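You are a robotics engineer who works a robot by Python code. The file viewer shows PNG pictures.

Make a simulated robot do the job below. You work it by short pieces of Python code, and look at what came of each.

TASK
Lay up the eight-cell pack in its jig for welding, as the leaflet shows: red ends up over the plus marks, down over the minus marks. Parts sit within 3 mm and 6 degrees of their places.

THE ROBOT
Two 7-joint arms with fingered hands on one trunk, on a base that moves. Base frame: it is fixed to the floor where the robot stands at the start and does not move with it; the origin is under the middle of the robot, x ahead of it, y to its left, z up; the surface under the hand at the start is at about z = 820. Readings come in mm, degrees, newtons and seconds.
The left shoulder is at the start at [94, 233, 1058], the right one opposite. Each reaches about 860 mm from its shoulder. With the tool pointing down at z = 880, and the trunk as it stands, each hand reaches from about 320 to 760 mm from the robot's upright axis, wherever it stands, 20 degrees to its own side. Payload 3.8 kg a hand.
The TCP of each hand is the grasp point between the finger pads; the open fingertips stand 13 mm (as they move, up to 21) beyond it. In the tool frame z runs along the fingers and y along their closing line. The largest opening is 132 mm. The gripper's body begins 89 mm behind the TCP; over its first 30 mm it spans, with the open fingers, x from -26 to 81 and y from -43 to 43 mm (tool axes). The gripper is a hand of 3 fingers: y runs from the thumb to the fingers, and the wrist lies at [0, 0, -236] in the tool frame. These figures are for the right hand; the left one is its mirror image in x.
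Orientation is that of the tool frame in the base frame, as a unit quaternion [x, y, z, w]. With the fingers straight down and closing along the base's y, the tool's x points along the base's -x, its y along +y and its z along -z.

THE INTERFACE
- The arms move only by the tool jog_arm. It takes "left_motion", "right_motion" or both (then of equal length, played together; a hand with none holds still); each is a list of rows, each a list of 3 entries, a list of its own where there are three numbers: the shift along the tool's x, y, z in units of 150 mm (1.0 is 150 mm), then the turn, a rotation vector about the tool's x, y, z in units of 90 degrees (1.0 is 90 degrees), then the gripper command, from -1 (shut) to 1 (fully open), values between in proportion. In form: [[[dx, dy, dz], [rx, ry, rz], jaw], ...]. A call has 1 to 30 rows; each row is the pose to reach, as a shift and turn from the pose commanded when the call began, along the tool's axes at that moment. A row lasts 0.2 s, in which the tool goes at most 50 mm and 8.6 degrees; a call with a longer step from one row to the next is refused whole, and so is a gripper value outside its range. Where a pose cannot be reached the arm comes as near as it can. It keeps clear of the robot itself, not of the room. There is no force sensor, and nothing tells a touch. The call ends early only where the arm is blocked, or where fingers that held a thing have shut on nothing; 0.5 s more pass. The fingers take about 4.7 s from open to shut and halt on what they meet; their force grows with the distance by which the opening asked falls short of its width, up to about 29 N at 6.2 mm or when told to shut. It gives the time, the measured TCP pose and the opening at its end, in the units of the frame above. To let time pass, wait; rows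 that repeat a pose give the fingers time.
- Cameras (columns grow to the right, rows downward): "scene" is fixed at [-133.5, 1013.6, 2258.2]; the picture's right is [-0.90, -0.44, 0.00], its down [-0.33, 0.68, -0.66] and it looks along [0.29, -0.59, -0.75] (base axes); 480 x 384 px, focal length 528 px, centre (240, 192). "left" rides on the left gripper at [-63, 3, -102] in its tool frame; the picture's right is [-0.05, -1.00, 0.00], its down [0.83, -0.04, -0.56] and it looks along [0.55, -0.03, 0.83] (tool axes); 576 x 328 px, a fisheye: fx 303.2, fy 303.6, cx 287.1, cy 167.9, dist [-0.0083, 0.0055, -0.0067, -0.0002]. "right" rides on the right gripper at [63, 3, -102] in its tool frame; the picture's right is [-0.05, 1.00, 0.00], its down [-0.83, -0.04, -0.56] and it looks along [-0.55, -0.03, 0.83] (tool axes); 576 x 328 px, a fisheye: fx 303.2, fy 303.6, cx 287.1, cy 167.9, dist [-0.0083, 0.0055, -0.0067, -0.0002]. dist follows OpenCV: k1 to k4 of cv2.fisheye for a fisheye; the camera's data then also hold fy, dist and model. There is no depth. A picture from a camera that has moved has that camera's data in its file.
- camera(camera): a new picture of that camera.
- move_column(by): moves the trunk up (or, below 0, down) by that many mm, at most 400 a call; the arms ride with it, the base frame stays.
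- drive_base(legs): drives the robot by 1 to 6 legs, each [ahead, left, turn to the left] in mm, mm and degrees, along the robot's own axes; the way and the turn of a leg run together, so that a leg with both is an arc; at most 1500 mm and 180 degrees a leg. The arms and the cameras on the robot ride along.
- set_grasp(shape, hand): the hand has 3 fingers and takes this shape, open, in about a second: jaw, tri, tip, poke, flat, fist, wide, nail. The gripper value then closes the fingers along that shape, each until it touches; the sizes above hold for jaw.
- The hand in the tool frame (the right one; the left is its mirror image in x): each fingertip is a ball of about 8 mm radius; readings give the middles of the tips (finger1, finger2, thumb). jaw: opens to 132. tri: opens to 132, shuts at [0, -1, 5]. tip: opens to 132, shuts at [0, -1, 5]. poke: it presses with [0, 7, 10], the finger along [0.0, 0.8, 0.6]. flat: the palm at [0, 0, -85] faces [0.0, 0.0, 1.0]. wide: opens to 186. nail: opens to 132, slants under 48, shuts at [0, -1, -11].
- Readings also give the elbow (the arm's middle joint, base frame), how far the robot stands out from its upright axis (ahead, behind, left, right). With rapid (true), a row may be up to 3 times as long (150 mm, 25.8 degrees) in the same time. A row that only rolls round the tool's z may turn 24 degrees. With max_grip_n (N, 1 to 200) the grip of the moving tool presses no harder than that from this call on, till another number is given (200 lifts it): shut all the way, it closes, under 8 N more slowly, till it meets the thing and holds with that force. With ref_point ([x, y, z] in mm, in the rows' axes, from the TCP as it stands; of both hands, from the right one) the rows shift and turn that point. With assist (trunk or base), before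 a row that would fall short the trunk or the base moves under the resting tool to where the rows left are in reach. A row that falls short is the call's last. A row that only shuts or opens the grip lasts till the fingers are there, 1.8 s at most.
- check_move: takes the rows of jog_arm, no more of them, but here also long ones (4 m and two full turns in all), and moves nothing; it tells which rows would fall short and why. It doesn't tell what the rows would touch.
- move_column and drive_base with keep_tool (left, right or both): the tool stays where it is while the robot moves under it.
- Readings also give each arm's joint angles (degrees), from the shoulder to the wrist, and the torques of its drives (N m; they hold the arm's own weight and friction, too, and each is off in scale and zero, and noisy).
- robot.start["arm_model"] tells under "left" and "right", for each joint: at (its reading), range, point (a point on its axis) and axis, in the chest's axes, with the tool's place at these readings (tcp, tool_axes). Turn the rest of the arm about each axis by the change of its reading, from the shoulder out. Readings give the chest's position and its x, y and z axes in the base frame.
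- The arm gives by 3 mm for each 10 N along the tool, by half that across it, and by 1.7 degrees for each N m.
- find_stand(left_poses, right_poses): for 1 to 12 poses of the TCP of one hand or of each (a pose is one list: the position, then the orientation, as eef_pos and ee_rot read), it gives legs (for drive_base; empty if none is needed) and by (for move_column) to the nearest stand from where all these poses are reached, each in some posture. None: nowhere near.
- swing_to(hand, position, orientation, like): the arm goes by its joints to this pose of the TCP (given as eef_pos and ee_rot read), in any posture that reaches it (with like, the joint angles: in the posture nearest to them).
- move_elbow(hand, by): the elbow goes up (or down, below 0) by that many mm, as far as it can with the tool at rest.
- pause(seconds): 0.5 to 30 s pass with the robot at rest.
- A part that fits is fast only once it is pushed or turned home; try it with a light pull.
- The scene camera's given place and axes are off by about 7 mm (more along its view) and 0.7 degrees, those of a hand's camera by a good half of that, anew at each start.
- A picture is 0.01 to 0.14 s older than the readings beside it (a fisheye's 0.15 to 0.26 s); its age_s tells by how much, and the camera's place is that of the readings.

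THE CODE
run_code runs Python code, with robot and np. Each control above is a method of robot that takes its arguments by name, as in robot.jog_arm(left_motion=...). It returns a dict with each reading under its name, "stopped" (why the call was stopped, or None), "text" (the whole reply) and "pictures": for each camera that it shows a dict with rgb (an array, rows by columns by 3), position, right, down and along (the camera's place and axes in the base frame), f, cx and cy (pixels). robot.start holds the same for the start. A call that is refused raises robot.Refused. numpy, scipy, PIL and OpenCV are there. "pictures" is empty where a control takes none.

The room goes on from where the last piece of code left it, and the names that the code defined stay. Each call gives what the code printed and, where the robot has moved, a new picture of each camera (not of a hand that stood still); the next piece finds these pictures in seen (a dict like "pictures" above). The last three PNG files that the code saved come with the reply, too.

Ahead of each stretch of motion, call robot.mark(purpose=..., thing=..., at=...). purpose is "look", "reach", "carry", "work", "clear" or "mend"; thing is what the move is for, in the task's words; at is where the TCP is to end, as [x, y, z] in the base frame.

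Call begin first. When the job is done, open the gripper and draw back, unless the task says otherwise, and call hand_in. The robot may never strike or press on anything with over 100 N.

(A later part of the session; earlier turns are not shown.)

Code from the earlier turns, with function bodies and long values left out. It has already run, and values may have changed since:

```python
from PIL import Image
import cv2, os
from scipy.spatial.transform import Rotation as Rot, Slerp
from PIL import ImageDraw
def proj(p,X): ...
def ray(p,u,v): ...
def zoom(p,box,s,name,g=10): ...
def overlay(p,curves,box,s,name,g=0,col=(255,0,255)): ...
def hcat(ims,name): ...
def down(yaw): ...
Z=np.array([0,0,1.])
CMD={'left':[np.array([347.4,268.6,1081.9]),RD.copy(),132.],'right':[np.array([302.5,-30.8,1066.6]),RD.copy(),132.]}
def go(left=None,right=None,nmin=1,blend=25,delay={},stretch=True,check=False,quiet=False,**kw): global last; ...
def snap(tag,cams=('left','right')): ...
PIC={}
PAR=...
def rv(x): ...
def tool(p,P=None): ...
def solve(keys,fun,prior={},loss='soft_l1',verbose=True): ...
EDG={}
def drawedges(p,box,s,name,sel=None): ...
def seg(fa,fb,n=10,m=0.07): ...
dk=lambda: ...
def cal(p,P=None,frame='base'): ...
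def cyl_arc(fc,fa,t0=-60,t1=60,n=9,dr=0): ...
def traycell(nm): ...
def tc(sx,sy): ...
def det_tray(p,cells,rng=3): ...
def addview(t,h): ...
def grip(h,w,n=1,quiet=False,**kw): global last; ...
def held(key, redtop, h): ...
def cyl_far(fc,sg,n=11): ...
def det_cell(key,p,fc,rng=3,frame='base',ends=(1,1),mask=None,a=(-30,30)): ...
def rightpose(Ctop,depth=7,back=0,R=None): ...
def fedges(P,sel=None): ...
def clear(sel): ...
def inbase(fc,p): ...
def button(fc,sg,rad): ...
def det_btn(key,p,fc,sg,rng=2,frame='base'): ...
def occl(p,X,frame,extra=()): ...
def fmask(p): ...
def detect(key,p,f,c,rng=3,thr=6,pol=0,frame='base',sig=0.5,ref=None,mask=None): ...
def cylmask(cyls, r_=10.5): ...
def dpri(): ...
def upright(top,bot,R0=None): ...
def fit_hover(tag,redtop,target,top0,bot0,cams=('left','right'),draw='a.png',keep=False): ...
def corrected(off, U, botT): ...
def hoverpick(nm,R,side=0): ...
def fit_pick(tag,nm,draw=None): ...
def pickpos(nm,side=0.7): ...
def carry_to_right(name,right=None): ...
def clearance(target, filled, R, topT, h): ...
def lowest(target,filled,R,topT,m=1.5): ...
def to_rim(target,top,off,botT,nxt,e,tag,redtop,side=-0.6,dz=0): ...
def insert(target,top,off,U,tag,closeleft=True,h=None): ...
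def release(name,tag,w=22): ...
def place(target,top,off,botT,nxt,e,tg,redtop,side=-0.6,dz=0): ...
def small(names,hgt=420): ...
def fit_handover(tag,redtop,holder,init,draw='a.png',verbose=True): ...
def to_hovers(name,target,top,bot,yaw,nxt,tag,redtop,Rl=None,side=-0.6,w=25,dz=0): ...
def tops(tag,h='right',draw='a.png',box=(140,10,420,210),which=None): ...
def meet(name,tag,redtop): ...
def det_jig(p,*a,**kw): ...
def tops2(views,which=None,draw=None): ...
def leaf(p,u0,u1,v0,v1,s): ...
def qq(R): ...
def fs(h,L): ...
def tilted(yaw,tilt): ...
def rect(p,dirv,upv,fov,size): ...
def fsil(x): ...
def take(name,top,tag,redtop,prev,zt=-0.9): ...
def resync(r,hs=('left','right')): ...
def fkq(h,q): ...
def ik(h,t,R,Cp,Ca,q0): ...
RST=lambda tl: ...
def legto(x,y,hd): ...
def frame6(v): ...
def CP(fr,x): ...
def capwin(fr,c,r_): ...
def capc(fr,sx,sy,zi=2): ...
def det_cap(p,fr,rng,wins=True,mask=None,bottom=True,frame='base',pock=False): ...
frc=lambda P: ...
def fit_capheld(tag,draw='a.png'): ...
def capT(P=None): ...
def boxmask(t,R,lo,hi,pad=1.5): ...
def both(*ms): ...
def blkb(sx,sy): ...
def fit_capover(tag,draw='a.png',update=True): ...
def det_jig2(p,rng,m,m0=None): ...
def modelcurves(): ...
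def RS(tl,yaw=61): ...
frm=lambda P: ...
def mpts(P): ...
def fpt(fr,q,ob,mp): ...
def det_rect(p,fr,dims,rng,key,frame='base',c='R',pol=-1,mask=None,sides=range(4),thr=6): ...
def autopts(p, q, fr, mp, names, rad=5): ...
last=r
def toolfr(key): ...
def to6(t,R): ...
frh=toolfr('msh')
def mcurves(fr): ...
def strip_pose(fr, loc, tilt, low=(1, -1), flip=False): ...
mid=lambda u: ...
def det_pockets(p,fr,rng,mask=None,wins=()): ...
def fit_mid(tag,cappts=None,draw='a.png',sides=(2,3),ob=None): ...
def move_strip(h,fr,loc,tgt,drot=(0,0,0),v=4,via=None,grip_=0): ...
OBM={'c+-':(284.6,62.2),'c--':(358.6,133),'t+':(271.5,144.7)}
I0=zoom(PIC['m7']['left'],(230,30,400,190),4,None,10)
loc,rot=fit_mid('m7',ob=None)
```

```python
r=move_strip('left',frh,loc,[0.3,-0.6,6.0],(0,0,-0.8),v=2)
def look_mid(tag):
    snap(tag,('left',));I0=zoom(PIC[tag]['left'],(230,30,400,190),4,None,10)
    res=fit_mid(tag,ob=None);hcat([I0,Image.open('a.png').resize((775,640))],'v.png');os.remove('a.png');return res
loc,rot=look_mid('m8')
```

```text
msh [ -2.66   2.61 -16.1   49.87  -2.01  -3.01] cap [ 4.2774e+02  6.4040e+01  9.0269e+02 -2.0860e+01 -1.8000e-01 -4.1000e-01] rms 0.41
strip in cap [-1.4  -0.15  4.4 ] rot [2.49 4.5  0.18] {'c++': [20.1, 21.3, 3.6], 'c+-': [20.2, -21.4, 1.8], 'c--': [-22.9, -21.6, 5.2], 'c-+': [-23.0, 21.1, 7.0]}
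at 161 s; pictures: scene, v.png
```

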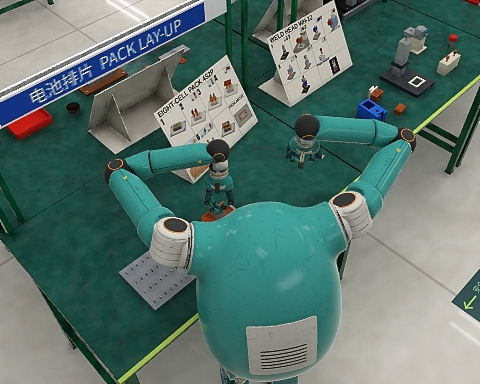

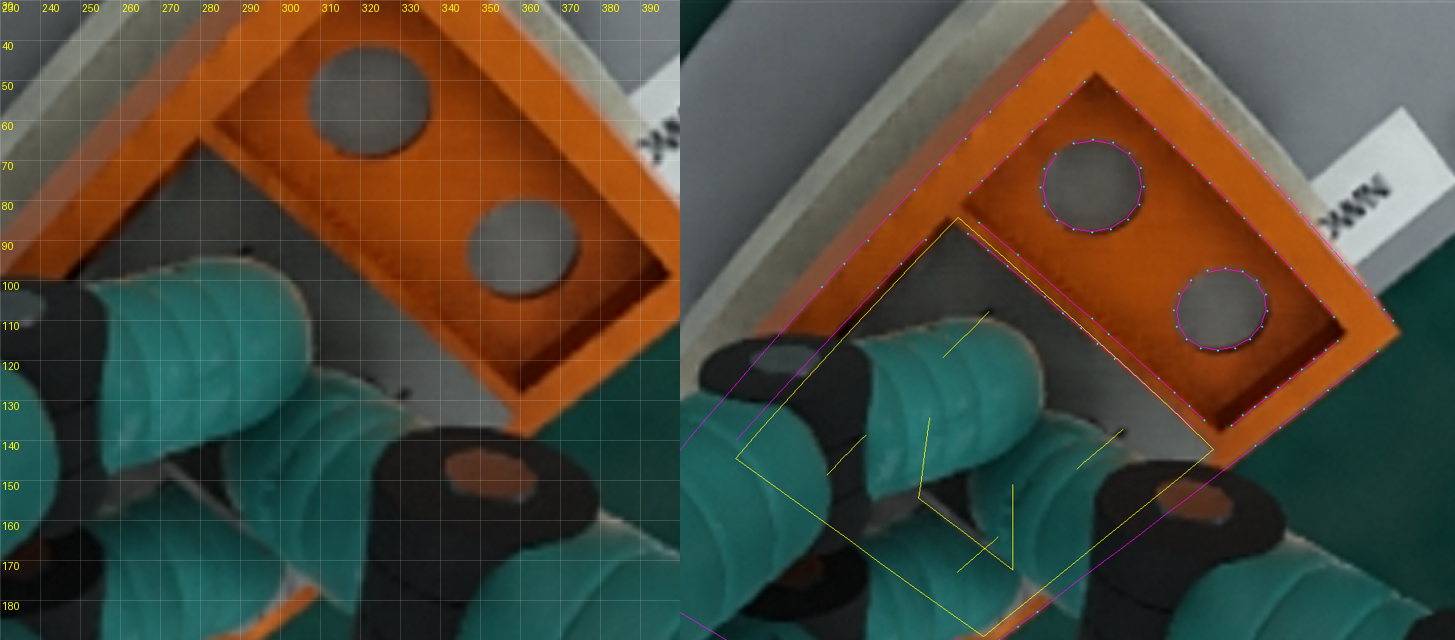

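```python
r=move_strip('left',frh,loc,loc+[1.8,0.1,1.0],v=2)
loc,rot=look_mid('m9')
```

```text
msh [ -2.92   2.22 -16.08  49.78  -1.69  -3.96] cap [ 4.2806e+02  6.4670e+01  9.0247e+02 -2.0810e+01 -3.5000e-01 -5.2000e-01] rms 0.42
strip in cap [-0.6  -0.56  5.48] rot [2.04 3.81 0.05] {'c++': [21.0, 20.8, 4.8], 'c+-': [21.0, -21.9, 3.3], 'c--': [-22.2, -22.0, 6.2], 'c-+': [-22.2, 20.7, 7.7]}
at 162 s; pictures: scene, v.png
```

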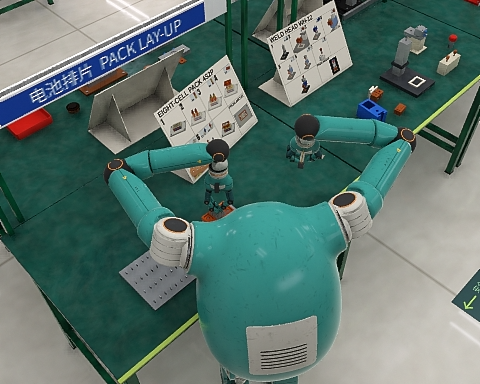

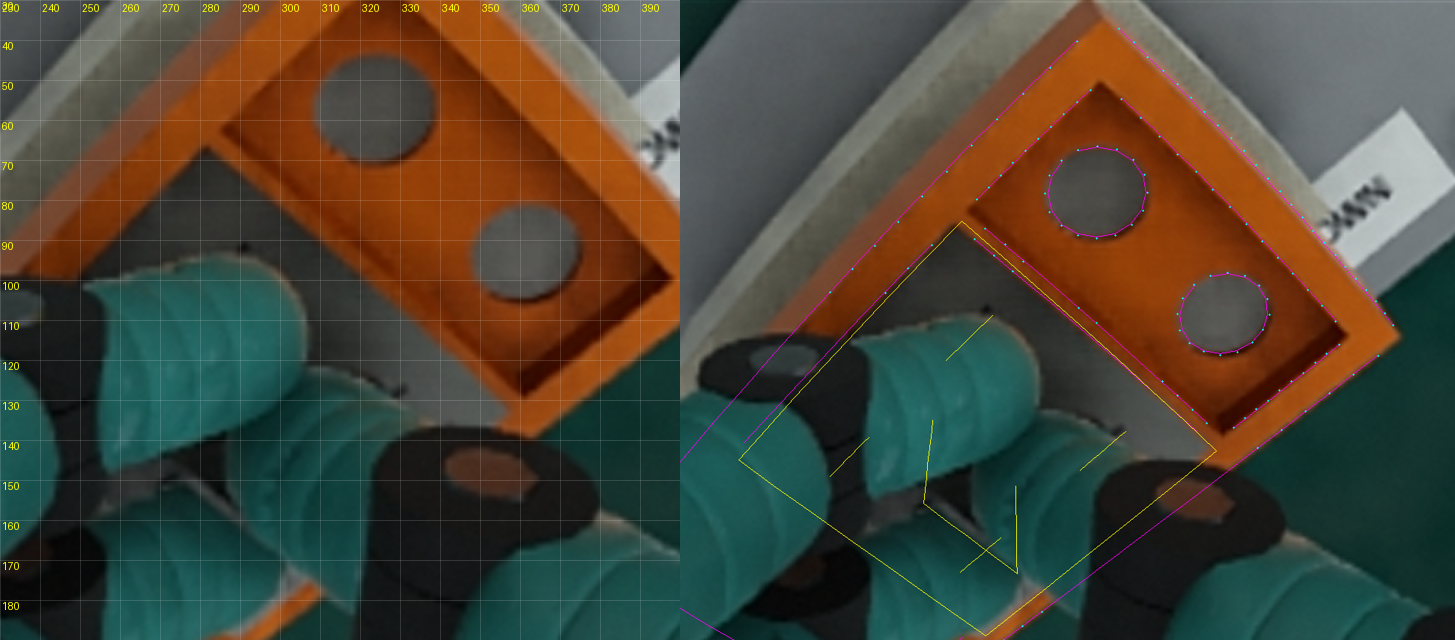

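```python
q=cal(PIC['m9']['left']);tc2,Rc2=frc(PAR)
def caphit(q,uv,z):
    tc2,Rc2=frc(PAR);o_=(q['position']-tc2)@Rc2;d=ray(q,*uv)@Rc2;return o_+d*(z-o_[2])/d[2]
for nm,uv,zs in[('slot+-',(291,91.5),(3,4,5)),('slot--',(330.8,127.6),(4.5,5.5,6.5)),('c--',(358.6,132.8),(5,6,7)),('front',(303.5,175.3),(6,7,8)),('tab',(270,147.5),(22.5,23.5,24.5))]:print(nm,[caphit(q,uv,z).round(1).tolist() for z in zs])
I=[zoom(np.clip(PIC[t_]['left']['rgb']*1.8,0,255).astype(np.uint8),(255,75,375,200),7,None,10) for t_ in('m5','m9')];hcat(I,'v.png')
```

```text
slot+- [[11.4, -15.6, 3.0], [11.7, -15.9, 4.0], [12.1, -16.3, 5.0]]
slot-- [[-11.9, -15.1, 4.5], [-11.3, -15.5, 5.5], [-10.7, -15.9, 6.5]]
c-- [[-22.3, -21.8, 5.0], [-21.6, -22.1, 6.0], [-20.9, -22.4, 7.0]]
front [[-21.6, 11.3, 6.0], [-20.9, 10.7, 7.0], [-20.2, 10.0, 8.0]]
tab [[8.5, -1.0, 22.5], [9.0, -1.7, 23.5], [9.5, -2.3, 24.5]]
at 162 s; pictures: v.png
```

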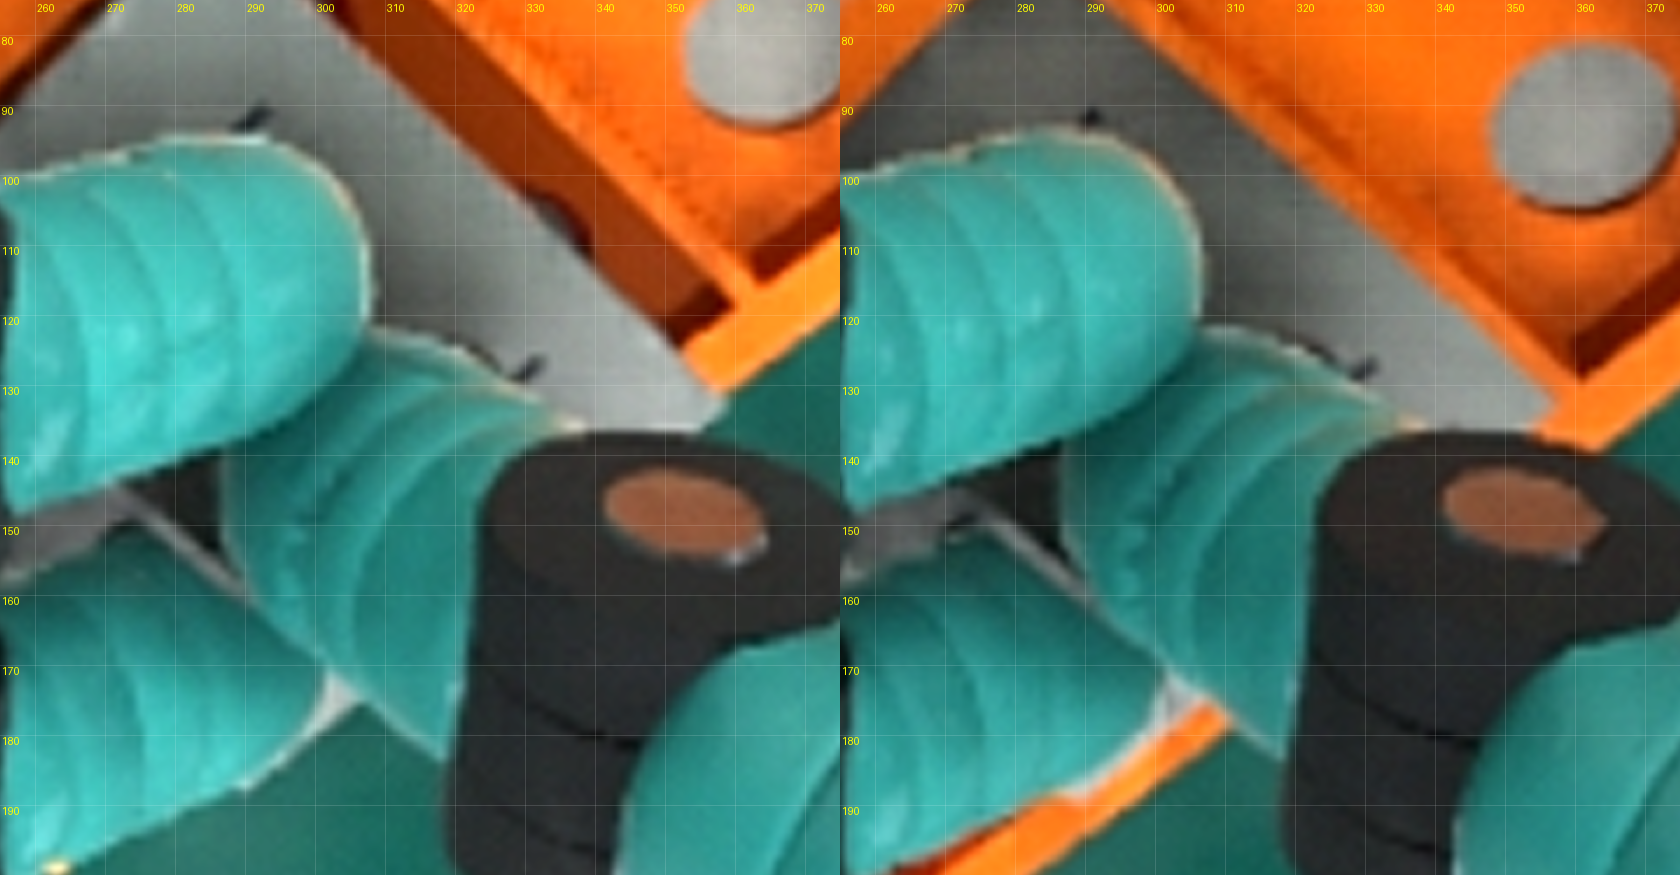

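```python
r=move_strip('left',frh,loc,loc+[0.3,0.2,-4.2],(-1.6,-3.0,0),v=2)
def view_mid(tag):
    o=snap(tag,('left',));p=o['left'];EDG.clear();t,R=tool(p);ts,Rs=frh(PAR);m=boxmask(t+R@ts,R@Rs,[-20,-20,-1],[20,20,0],0)
    pc={'cap':(np.r_[PAR['cap'][:4],0,0],np.array([4,4,4,1,.5,.5]))}
    for rng in(5,3,1.5):det_pockets(p,frc,rng,m,['4b','4f']);s=solve(['cap'],lambda P:fedges(P),pc,verbose=False)
    tc2,Rc2=frc(PAR);print('cap',PAR['cap'].round(2),'rms',np.std(s.fun).round(2),'strip if unslipped',((t+R@ts-tc2)@Rc2).round(2));EDG.clear()
    zoom(np.clip(p['rgb']*1.6,0,255).astype(np.uint8),(230,50,400,210),5,'v.png',10)
view_mid('m10')
```

```text
cap [ 4.2768e+02  6.4250e+01  9.0170e+02 -2.0660e+01 -4.1000e-01 -2.0000e-01] rms 0.41 strip if unslipped [-0.24  0.25  1.3 ]
at 163 s; pictures: scene, left, v.png
```

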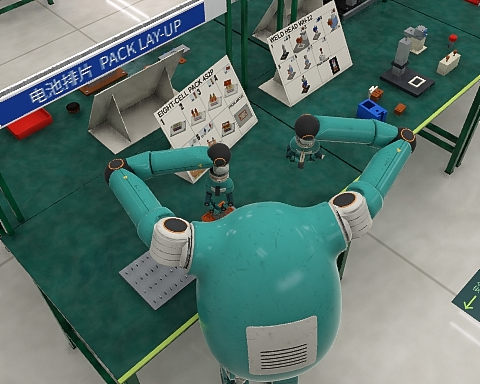

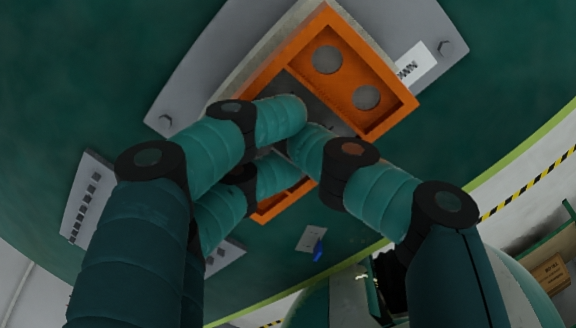

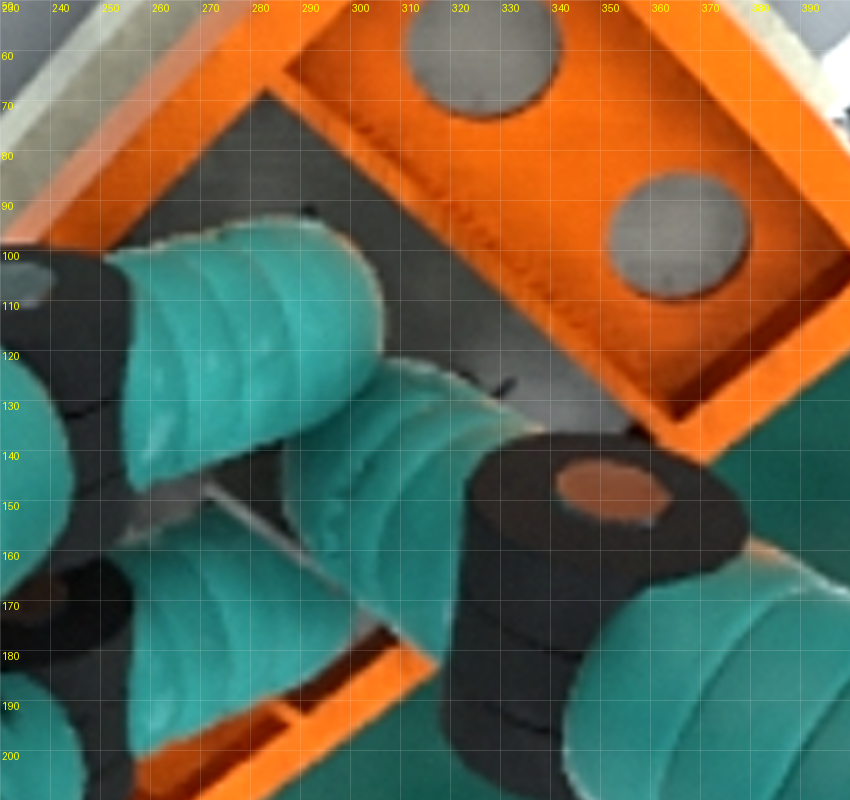

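```python
t0,R0=CMD['left'][:2];tU=t0+Z*42
robot.mark(purpose='clear',thing='middle nickel strip',at=tU.tolist())
r=grip('left',8)
r=go(left=[(t0+Z*16,R0,8,14),(tU,down(-72),16,25)],blend=4,quiet=True)
o=snap('m11',('left',));p=o['left'];EDG.clear()
pc={'cap':(np.r_[PAR['cap'][:4],0,0],np.array([4,4,4,1,.5,.5]))}
for rng in(5,3,1.5):det_pockets(p,frc,rng,None,['4b','4f']);s=solve(['cap'],lambda P:fedges(P),pc,verbose=rng<2)
EDG.clear();incap=lambda P:(lambda t,R:(t+R@[0,0,1.0],R))(*frc(P))
p2=dict(cal(p),rgb=np.clip(p['rgb']*1.4,0,255).astype(np.uint8));overlay(p2,mcurves(incap),(170,0,400,170),5,'v.png')
```

```text
left [426.9  59.4 918.5] err [ 1.5 -0.2 -0.7] [0.1  0.1  0.07] w 8.1 [[-11.7, 10.7, 4.6], [11.5, 11.4, 4.6], [1.0, -12.7, 4.0]] q [89.5, 47.5, -64.4, 125.4, -89.2, 98.2, -10.0]
right [ 227.6 -166.  1036.4] err [ 0.8  3.1 -0.4] [-0.06  0.02  0.01] w 21.4 [[12.2, 19.8, 4.8], [-12.0, 19.0, 4.6], [-0.7, -20.6, 3.7]] q [85.1, 69.1, -40.9, 137.5, 83.4, -110.6, 12.5]
t 164.1 stopped None chest [171.1, 272.3, 1151.1]
cap [ 4.2754e+02  6.4940e+01  9.0479e+02 -2.0690e+01 -3.1000e-01  1.1000e-01] +- [0.08 0.06 0.25 0.1  0.29 0.36]
at 165 s; pictures: scene, left, v.png
```

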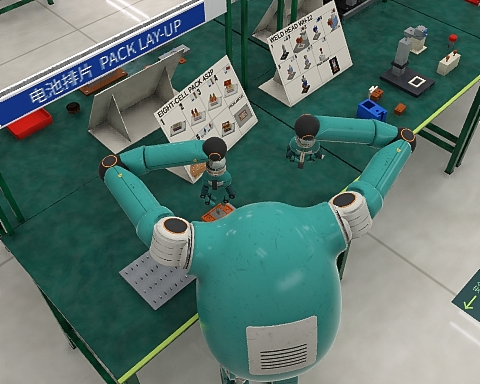

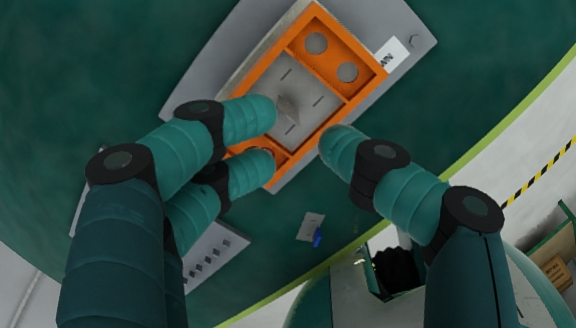

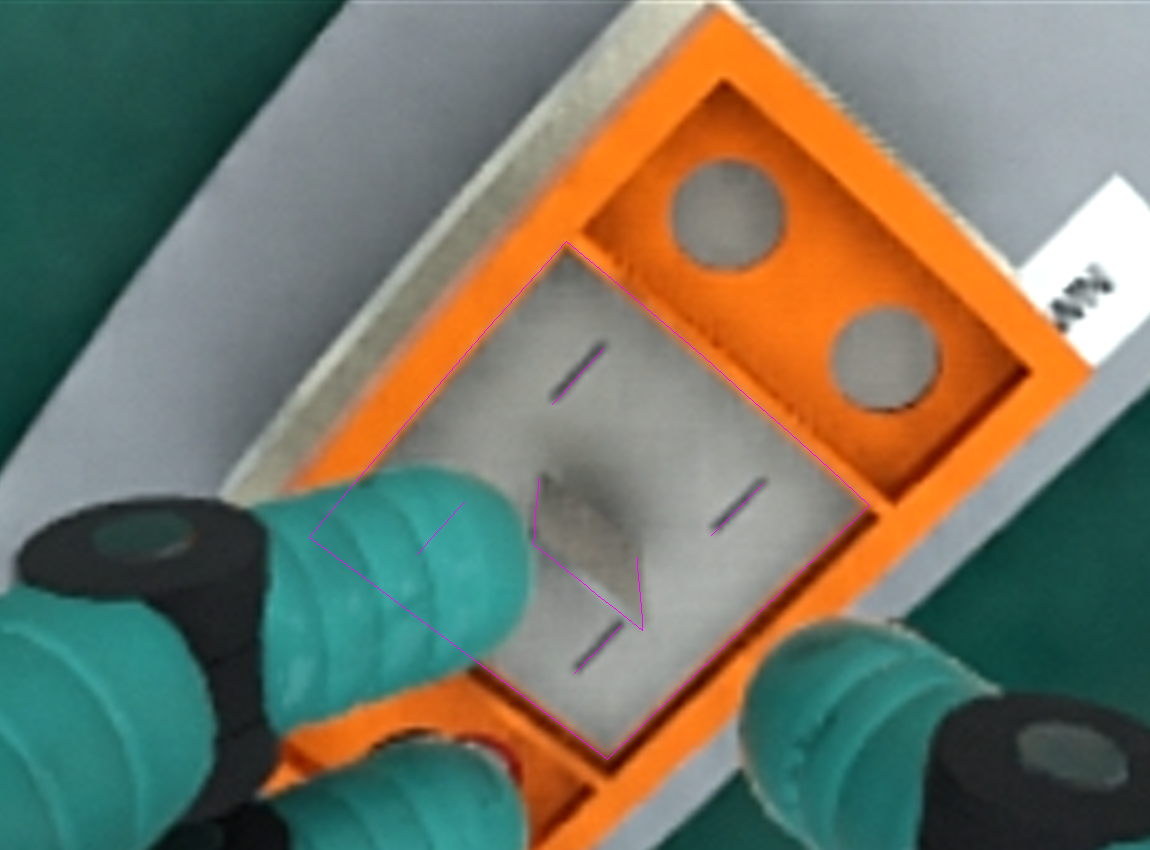

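```python
import inspect
names=[k for k,v in list(globals().items()) if callable(v) and hasattr(v,'__code__') and not k.startswith('_')]
out=[]
for k in names:
    f=globals()[k]
    try: out.append(k+str(inspect.signature(f)))
    except: out.append(k)
print('; '.join(out))
print({h:(np.round(CMD[h][0],1),CMD[h][2]) for h in CMD})
print([k for k in PAR if not k.startswith(('d_','h_','t_'))])
```

```text
k; up(rgb, name, box=None, s=4, rot=0); camR(p); proj(p, X); ray(p, u, v); hit(p, u, v, z); tri(obs); ortho(p, xr, yr, z, name, s=3, grid=20); zoom(p, box, s, name, g=10); pose(r, h); sph(p, C, r, n=60); overlay(p, curves, box, s, name, g=0, col=(255, 0, 255)); hcat(ims, name); Rz(a); Rax(ax, a); down(yaw); ang(Ra, Rb); fk(r, h); dense(start, wps, blend=25); samp(D, n); torows(c, poses); plan(left=None, right=None, nmin=1, blend=25, delay={}, stretch=True); show(r); go(left=None, right=None, nmin=1, blend=25, delay={}, stretch=True, check=False, quiet=False, **kw); snap(tag, cams=('left', 'right')); least_squares(fun, x0, jac='2-point', bounds=(-inf, inf), method='trf', ftol=1e-08, xtol=1e-08, gtol=1e-08, x_scale=None, loss='linear', f_scale=1.0, diff_step=None, tr_solver=None, tr_options=None, jac_sparsity=None, max_nfev=None, verbose=0, args=(), kwargs=None, callback=None, workers=None); map_coordinates(input, coordinates, output=None, order=3, mode='constant', cval=0.0, prefilter=True); gaussian_filter1d(input, sigma, axis=-1, order=0, output=None, mode='reflect', cval=0.0, truncate=4.0, *, radius=None); orth(M); toolpose(p, wc=1.0); rv(x); tool(p, P=None); cal(p, P=None, frame='base'); J(P, x); hole(c, r_, P=None, z=0); solve(keys, fun, prior={}, loss='soft_l1', verbose=True); blk(sx, sy); plt_(sx, sy); hl(c, r_); fpts(P); hitx(p, u, v, x); chan(p, c); detect(key, p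, f, c, rng=3, thr=6, pol=0, frame='base', sig=0.5, ref=None, mask=None); fingerchain(tip, i, h); fballs(r, h); fmask(p); fedges(P, sel=None); drawedges(p, box, s, name, sel=None); seg(fa, fb, n=10, m=0.07); holecirc(c, r_); ftips(P); dk(); T_(P, x); cellc(nm, P=None); cyl_side(fc, sg, a0, a1, n=12); cyl_arc(fc, fa, t0=-60, t1=60, n=9, dr=0); traycell(nm); det_cell(key, p, fc, rng=3, frame='base', ends=(1, 1), mask=None, a=(-30, 30)); det_jig(p, *a, **kw); tc(sx, sy); det_tray(p, cells, rng=3); addview(t, h); pickpos(nm, side=0.7); grip(h, w, n=1, quiet=False, **kw); held(key, redtop, h); fc(P); cyl_far(fc, sg, n=11); rightpose(Ctop, depth=7, back=0, R=None); clear(sel); inbase(fc, p); button(fc, sg, rad); det_btn(key, p, fc, sg, rng=2, frame='base'); fb(P); dpri(); occl(p, X, frame, extra=()); cylmask(cyls, r_=10.5); fit_handover(tag, redtop, holder, init, draw='a.png', verbose=True); upright(top, bot, R0=None); fit_hover(tag, redtop, target, top0, bot0, cams=('left', 'right'), draw='a.png', keep=False); corrected(off, U, botT); hoverpick(nm, R, side=0); fit_pick(tag, nm, draw=None); carry_to_right(name, right=None); take(name, top, tag, redtop, prev, zt=-0.9); clearance(target, filled, R, topT, h); lowest(target, filled, R, topT, m=1.5); to_hovers(name, target, top, bot, yaw, nxt, tag, redtop, Rl=None, side=-0.6, w=25, dz=0); to_rim(target, top, off, botT, nxt, e, tag, redtop, side=-0.6, dz=0); insert(target, top, off, U, tag, closeleft=True, h=None); release(name, tag, w=22); meet(name, tag, redtop); place(target, top, off, botT, nxt, e, tg, redtop, side=-0.6, dz=0); small(names, hgt=420); tops(tag, h='right', draw='a.png', box=(140, 10, 420, 210), which=None); tops2(views, which=None, draw=None); leaf(p, u0, u1, v0, v1, s); qq(R); fs(h, L); tilted(yaw, tilt); rect(p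, dirv, upv, fov, size); fsil(x); resync(r, hs=('left', 'right')); fkq(h, q); ik(h, t, R, Cp, Ca, q0); RST(tl); legto(x, y, hd); frame6(v); CP(fr, x); capwin(fr, c, r_); capc(fr, sx, sy, zi=2); det_cap(p, fr, rng, wins=True, mask=None, bottom=True, frame='base', pock=False); frc(P); fit_capheld(tag, draw='a.png'); capT(P=None); boxmask(t, R, lo, hi, pad=1.5); both(*ms); blkb(sx, sy); det_jig2(p, rng, m, m0=None); fit_capover(tag, draw='a.png', update=True); modelcurves(); RS(tl, yaw=61); frm(P); mpts(P); fpt(fr, q, ob, mp); det_rect(p, fr, dims, rng, key, frame='base', c='R', pol=-1, mask=None, sides=range(0, 4), thr=6); f1(P); autopts(p, q, fr, mp, names, rad=5); toolfr(key); to6(t, R); frh(P); mcurves(fr); strip_pose(fr, loc, tilt, low=(1, -1), flip=False); mid(u); det_pockets(p, fr, rng, mask=None, wins=()); fit_mid(tag, cappts=None, draw='a.png', sides=(2, 3), ob=None); move_strip(h, fr, loc, tgt, drot=(0, 0, 0), v=4, via=None, grip_=0); look_mid(tag); caphit(q, uv, z); view_mid(tag); incap(P)
{'left': (array([425.4,  59.6, 961.2]), np.int64(16)), 'right': (array([ 226.8, -169.1, 1036.8]), np.int64(22))}
['mleft', 'mright', 'jig', 'blk', 'plate', 'hr', 'pitch', 'tipd', 'ileft', 'iright', 'tray', 'tdim', 'cell', 'tedge', 'hl', 'eb', 'btn', 'hl5', 'cdim', 'pock', 'cap', 'caph', 'ms', 'mdim', 'msh']
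at 165 s; pictures: none, as the robot has not moved
```

```python
o=snap('t0',('scene','left','right'))
zoom(o['scene'],(0,0,480,384),2.5,'a.png',0)
hcat([zoom(o['left'],(0,0,576,328),1.7,None,0),zoom(o['right'],(0,0,576,328),1.7,None,0)],'b.png')
print(last['text'][:2500])
print(list(PIC.keys()))
```

```text
t: 165.1
left_eef_pos: [427.4, 60.5, 960.8]
left_ee_rot: [0.587, 0.81, 0.001, 0.002]
left_grip_width: 16.9
left_shape: jaw
left_fingertips: [[-11.7, 16.3, 4.5], [12.0, 15.9, 4.8], [-0.2, -17.9, 4.2]]
left_joint angles: [92.3, 50.7, -59.4, 129.5, -86.2, 98.5, -9.3]
left_joint torques: [12.94, 4.32, 6.14, -0.17, 0.01, 0.06, 0.05]
left_elbow: [672.9, 222.9, 1149.1]
right_eef_pos: [227.7, -165.8, 1036.4]
right_ee_rot: [0.59, 0.781, -0.119, 0.163]
right_grip_width: 21.4
right_shape: tip
right_fingertips: [[12.2, 19.8, 4.8], [-12.0, 19.0, 4.6], [-0.7, -20.6, 3.7]]
right_joint angles: [85.0, 69.1, -40.9, 137.4, 83.4, -110.6, 12.5]
right_joint torques: [10.61, 4.55, 5.27, -1.47, -0.27, -0.17, 0.07]
right_elbow: [-46.5, -220.1, 1170.2]
left joints allow a turn about the tool's z of: [160.0, -180.0]
trunk travel left (down, up): [-447.0, 35.0]
robot x, y, heading: [160.6, 283.0, -54.3]
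stands out: [433.0, 280.0, 443.0, 538.0]
chest position: [171.1, 272.6, 1151.1]
chest axes: [[0.5636, -0.779, -0.2747], [0.8102, 0.5862, -0.0001], [0.1611, -0.2225, 0.9615]]
['s0', 's1', 's2', 's3', 's4', 's5', 's6', 's7', 's8', 's9', 's10', 's11', 's12', 's13', 'c2a', 'c2b', 'c2c', 'c2d', 'c2e', 'c2f', 'c2g', 'c3b', 'c3c0', 'c3c', 'c3d', 'c3e', 'c3f', 'c3g', 'c4b', 'c4c0', 'c4c', 'c4d', 'c4e', 'c4f', 'c4g', 'c5b', 'c5c0', 'c5c', 'c5d', 'c5e', 'c5f', 'c5g', 'c6b', 'c6c0', 'c6c', 'c6d', 'c6e', 'c6f', 'c6g', 'c7b', 'c7c0', 'c7c1', 'c7c', 'c7d', 'c7e', 'c7f', 'c7g', 'c8b', 'c8c0', 'c8c', 'c8d', 'c8e', 'c8f', 'c8g', 'k0', 'k1', 'k2', 'k3', 'k4', 'k5', 'k6', 'k7', 'k8', 'k9', 'k10', 'k11', 'k12', 'k13', 'm1', 'm2', 'm3', 'm4', 'm5', 'm6', 'm7', 'm8', 'm9', 'm10', 'm11', 't0']
at 165 s; pictures: a.png, b.png
```

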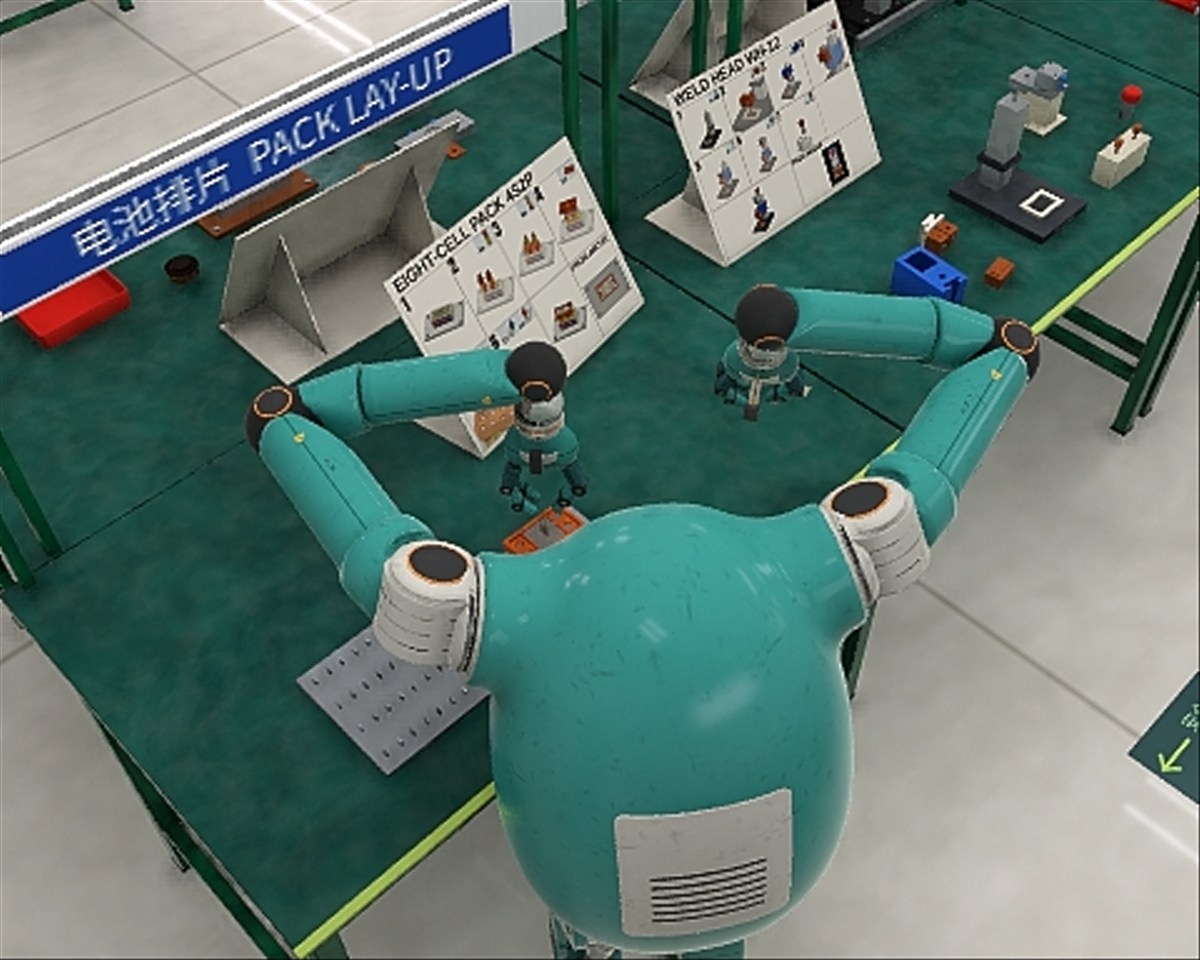

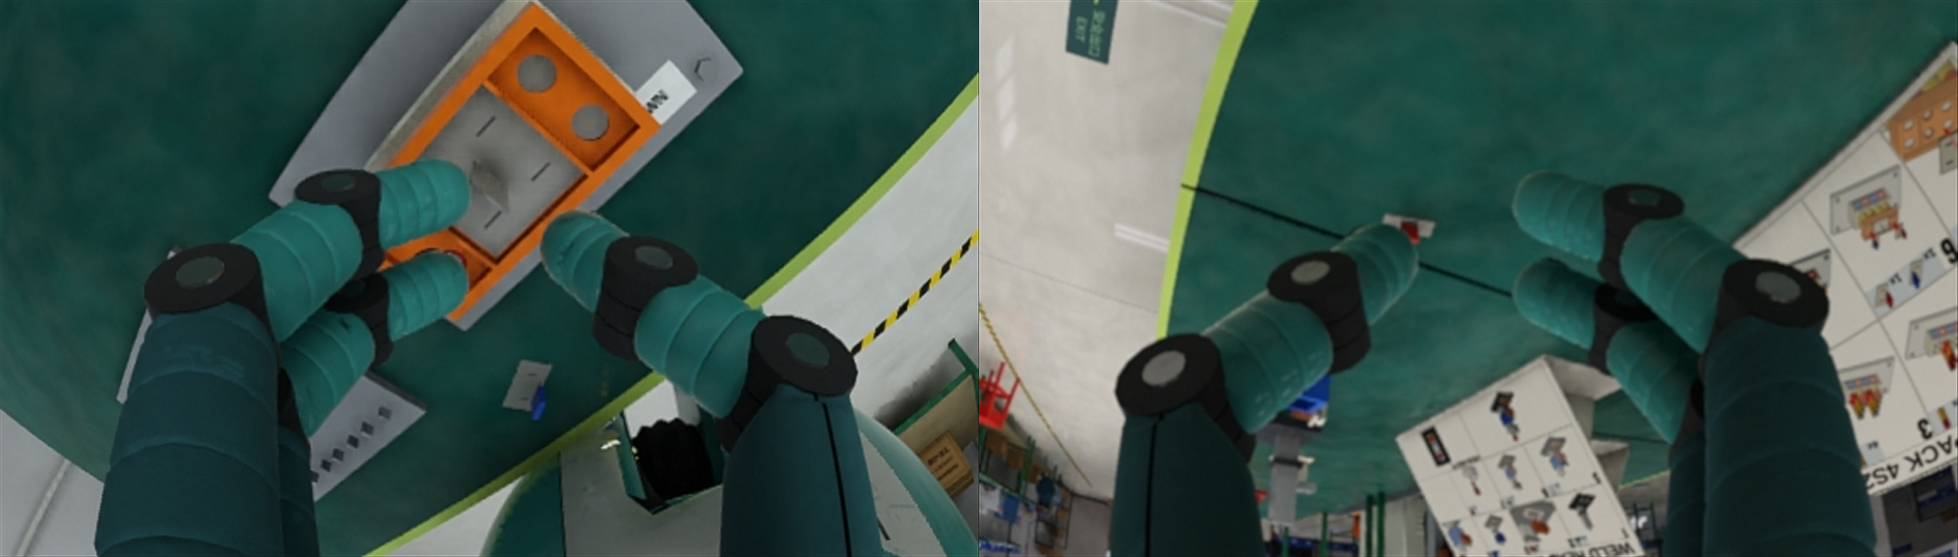

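```python
hcat([zoom(o['left'],(280,200,340,260),12,None,10),zoom(o['right'],(225,110,285,170),12,None,10)],'a.png')
zoom(o['right'],(430,20,576,220),5,'b.png',0)
for t in PIC:
    for c in PIC[t]:
        if c=='scene':continue
        q=cal(PIC[t][c])
        for nm,X in(('blue',[345,220,822]),('red',[236,-425,822])):
            d=np.array(X)-q['position'];uv=proj(q,X)
            if d@q['along']>0 and 0<uv[0]<576 and 0<uv[1]<328 and np.linalg.norm(d)<(260 if nm=='blue' else 480): print(t,c,nm,uv.round(),round(np.linalg.norm(d)))
```

```text
c2e left blue [511. 254.] 250
c2f left blue [510. 254.] 250
c2g left blue [510. 254.] 250
c3c0 left blue [117.   0.] 253
c3d left blue [448. 221.] 246
c3e left blue [460. 249.] 227
c3f left blue [460. 249.] 226
c3f right blue [527.  24.] 240
c3g left blue [460. 249.] 226
c3g right blue [526.  23.] 240
c7d left blue [400. 223.] 224
c7e left blue [408. 251.] 209
c7f left blue [410. 253.] 206
c7g left blue [410. 253.] 206
c8c0 left blue [117.   0.] 254
c8c left blue [116.   1.] 254
k2 right red [249. 137.] 449
k6 right red [249. 137.] 449
t0 right red [249. 137.] 449
at 165 s; pictures: a.png, b.png
```

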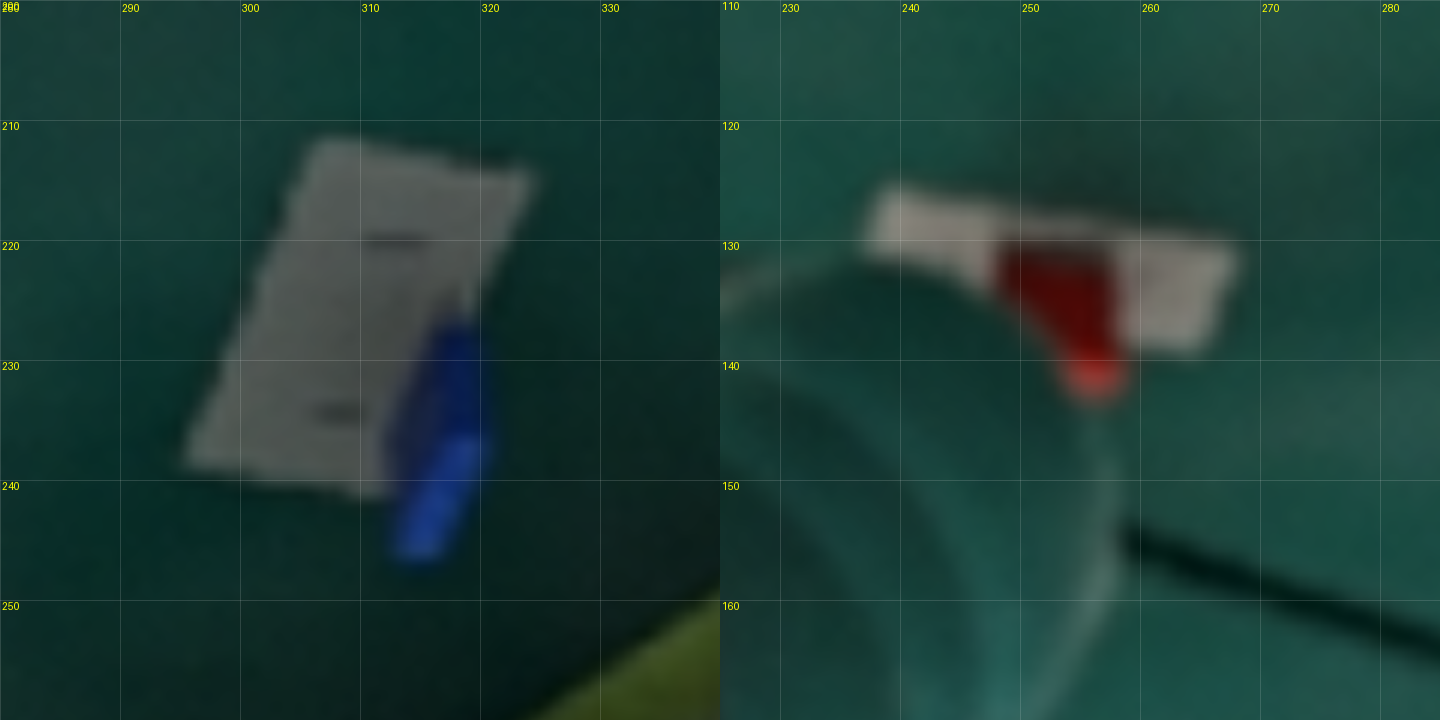

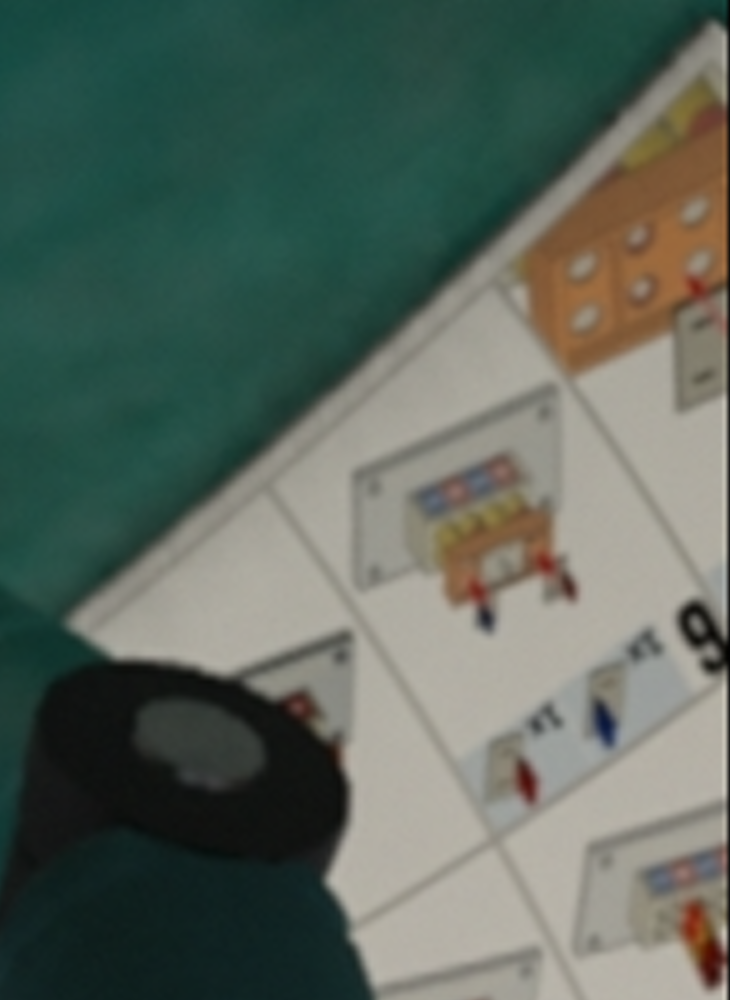

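```python
V=[('t0','left'),('c7f','left'),('c3f','left'),('c3f','right'),('c2f','left')]
ims=[]
for t,c in V:
    q=cal(PIC[t][c]);u,v=proj(q,[343,220,828]).round().astype(int);ims.append(zoom(np.clip(PIC[t][c]['rgb']*1.5,0,255).astype(np.uint8),(u-32,v-32,u+32,v+32),10,None,10))
hcat(ims[:3],'a.png');hcat(ims[3:],'b.png')
```

```text
at 165 s; pictures: a.png, b.png
```

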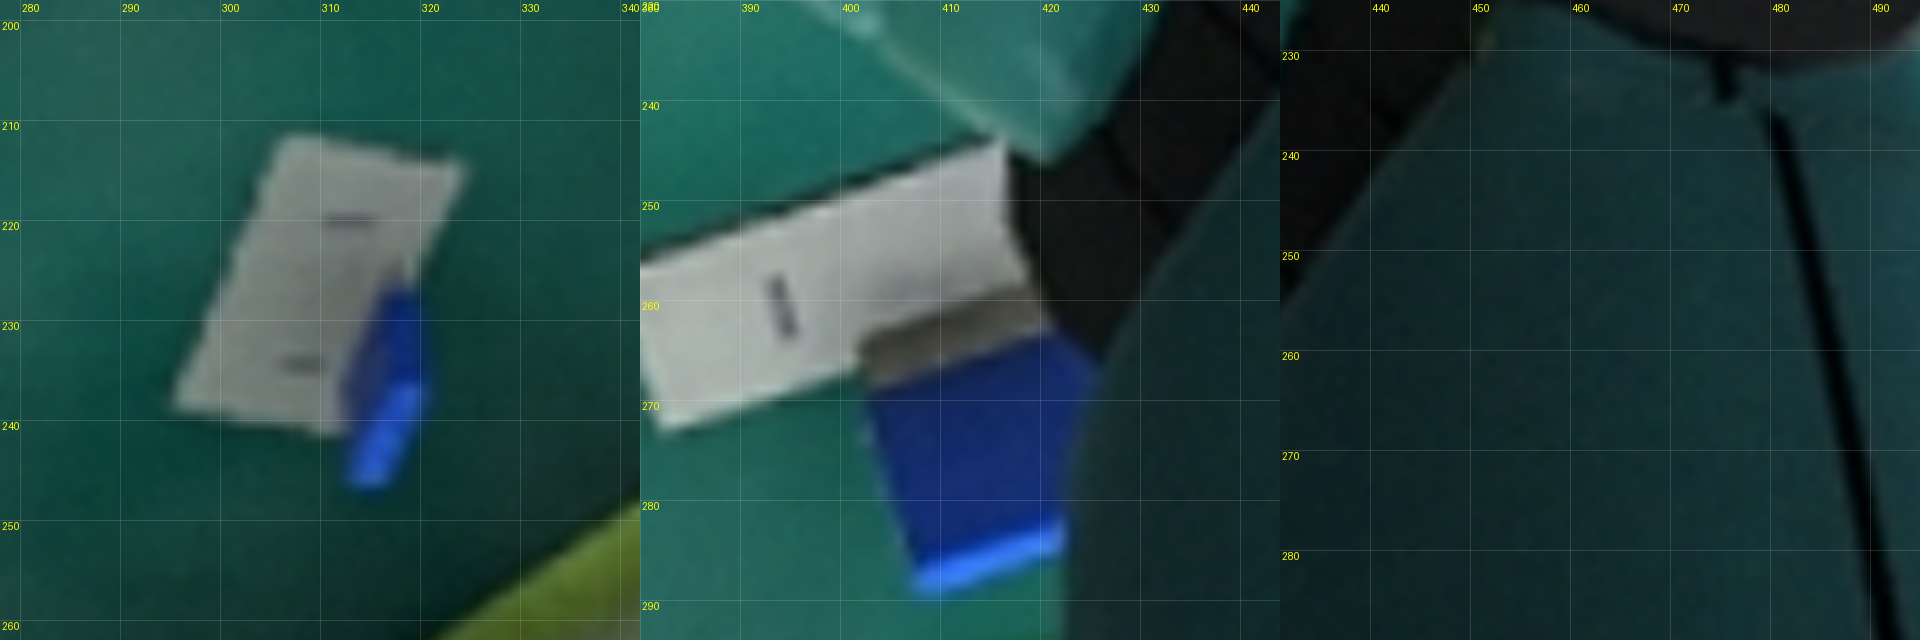

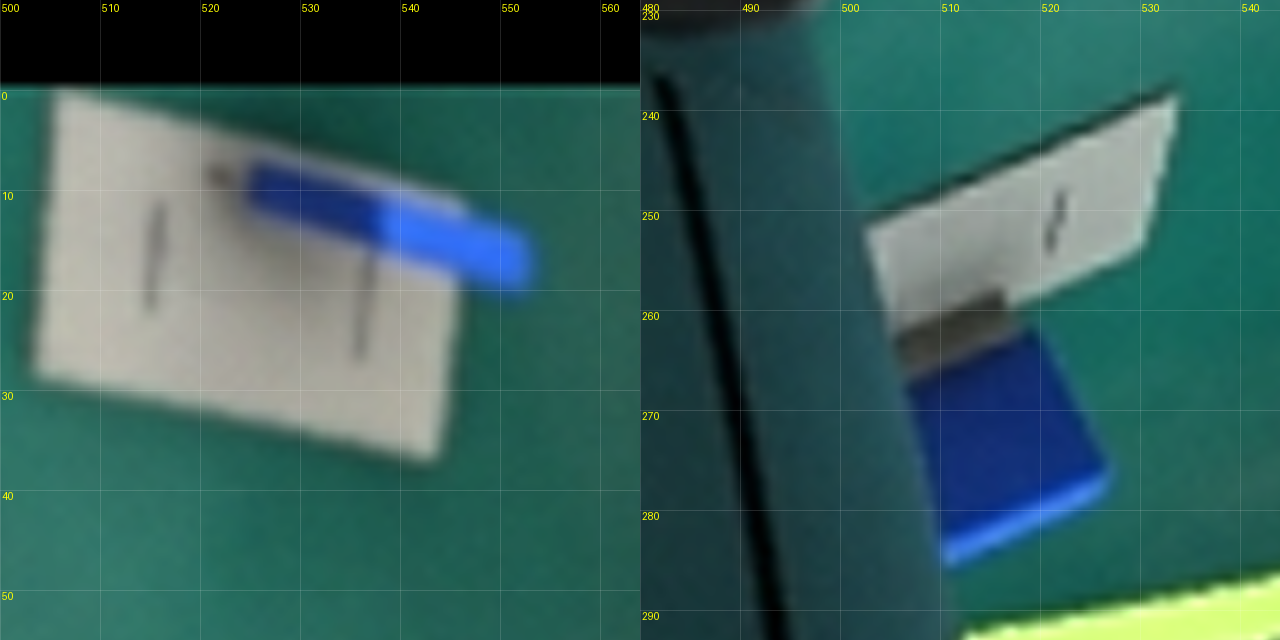

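```python
PAR['tdm']=np.array([21.6,10.,7.,1.8,7.,5.,22.])
def tpts(P):
    a,b,ty,tt,tw,z0,z1=P['tdm'];D={}
    for sx,cx in((1,'+'),(-1,'-')):
        D['s'+cx]=[sx*11.25,0,0]
        for sy,cy in((1,'+'),(-1,'-')):
            D['c'+cx+cy]=[sx*a,sy*b,0];D['t'+cx+cy]=[sx*tw,ty+sy*tt,z1];D['b'+cx+cy]=[sx*tw,ty+sy*tt,z0]
    return D
def tcurves(fr):
    m=tpts(PAR);L=[[m[k+s] for s in('++','+-','--','-+','++')] for k in'ctb']+[[m['t'+s],m['b'+s]] for s in('++','+-','--','-+')]+[[np.array(m[s])+[0,4,0],np.array(m[s])-[0,4,0]] for s in('s+','s-')]
    return [CP(fr,np.concatenate([np.linspace(c[i],c[i+1],8) for i in range(len(c)-1)]))(PAR) for c in L]
OB={('t0','left'):{'c--':(306.2,211.2),'c-+':(324.8,214.2),'c+-':(295,238.8),'s-':(312.8,220),'s+':(308.2,234.4),'t--':(317.2,236.3),'t-+':(321.2,237),'t+-':(312.4,246.4),'t++':(316.6,247),'b--':(315.8,226.6),'b-+':(319.6,227)},
('c7f','left'):{'c--':(416.5,244),'c++':(382,273.3),'s+':(394.2,260.8),'b+-':(402.2,269.3),'b--':(421.2,263),'t+-':(407.2,287),'t++':(408.5,290)},
('c3f','right'):{'c--':(503.2,28.6),'c+-':(543.7,37.2),'c++':(546.8,11),'s-':(515.5,16.8),'t-+':(538.3,10),'t--':(537.7,15.8),'t++':(553.3,14.4),'t+-':(552.7,20.5),'b-+':(524.8,6.8),'b--':(524.4,12)},
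('c2f','left'):{'c--':(533.7,238.2),'c-+':(530.3,253.5),'s-':(521.6,251),'b--':(519.3,261.5),'t--':(526.8,275.8)}}
ks=[];fs_=[];pri={}
for i,((t,c),ob) in enumerate(OB.items()):
    k='bl%d'%i;PAR[k]=np.array([345,220,822,95,0,0.]);ks.append(k);pri[k]=(PAR[k].copy(),np.array([20,20,1.5,10,.3,.3]))
    fs_.append(fpt(lambda P,k=k:frame6(P[k]),cal(PIC[t][c]),ob,tpts))
s=solve(ks+['tdm'],lambda P:np.concatenate([f(P) for f in fs_]),pri);print(np.std(s.fun))
PAR['red']=np.array([236,-425,822,180,0,0.]);frr=lambda P:frame6(P['red'])
s=solve(['red'],fpt(frr,cal(o['right']),{'c+-':(238.3,125.2),'c--':(268.5,130.6),'c-+':(264.8,139.6),'b--':(258,131.8),'b+-':(248,130.2)},tpts),{'red':(PAR['red'].copy(),np.array([20,20,1,10,.3,.3]))});print(s.fun.round(1))
overlay(cal(o['right']),tcurves(frr),(225,110,285,170),12,'a.png')
```

```text
bl0 [3.4388e+02 2.1942e+02 8.2413e+02 9.6190e+01 1.5000e-01 8.0000e-02] +- [0.78 1.49 1.63 0.6  0.29 0.29]
bl1 [ 3.2969e+02  2.1844e+02  8.1432e+02  9.2790e+01  8.0000e-02 -1.3000e-01] +- [2.31 0.38 1.5  1.41 0.29 0.31]
bl2 [ 3.4175e+02  2.1910e+02  8.2180e+02  9.6360e+01  3.7000e-01 -1.9000e-01] +- [0.15 1.11 1.16 0.36 0.33 0.29]
bl3 [ 3.4047e+02  2.1882e+02  8.2139e+02  9.7620e+01 -3.0000e-02 -1.0000e-02] +- [1.97 1.18 1.18 1.17 0.29 0.29]
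tdm [21.42 10.07  6.86  2.09  7.47  5.12 20.08] +- [0.19 0.14 0.16 0.09 0.12 0.23 0.23]
6.388939580774077
red [ 2.3989e+02 -4.1141e+02  8.2173e+02  1.7528e+02  1.0000e-02 -5.0000e-02] +- [0.43 1.33 1.   1.43 0.3  0.3 ]
[ 3.  -1.   0.8 -1.6  1.2 -3.1 -3.5 16.2 -3.8 15.9  0.2  0.7 -0.3 -0.5
  0.  -0.2]
at 165 s; pictures: a.png
```

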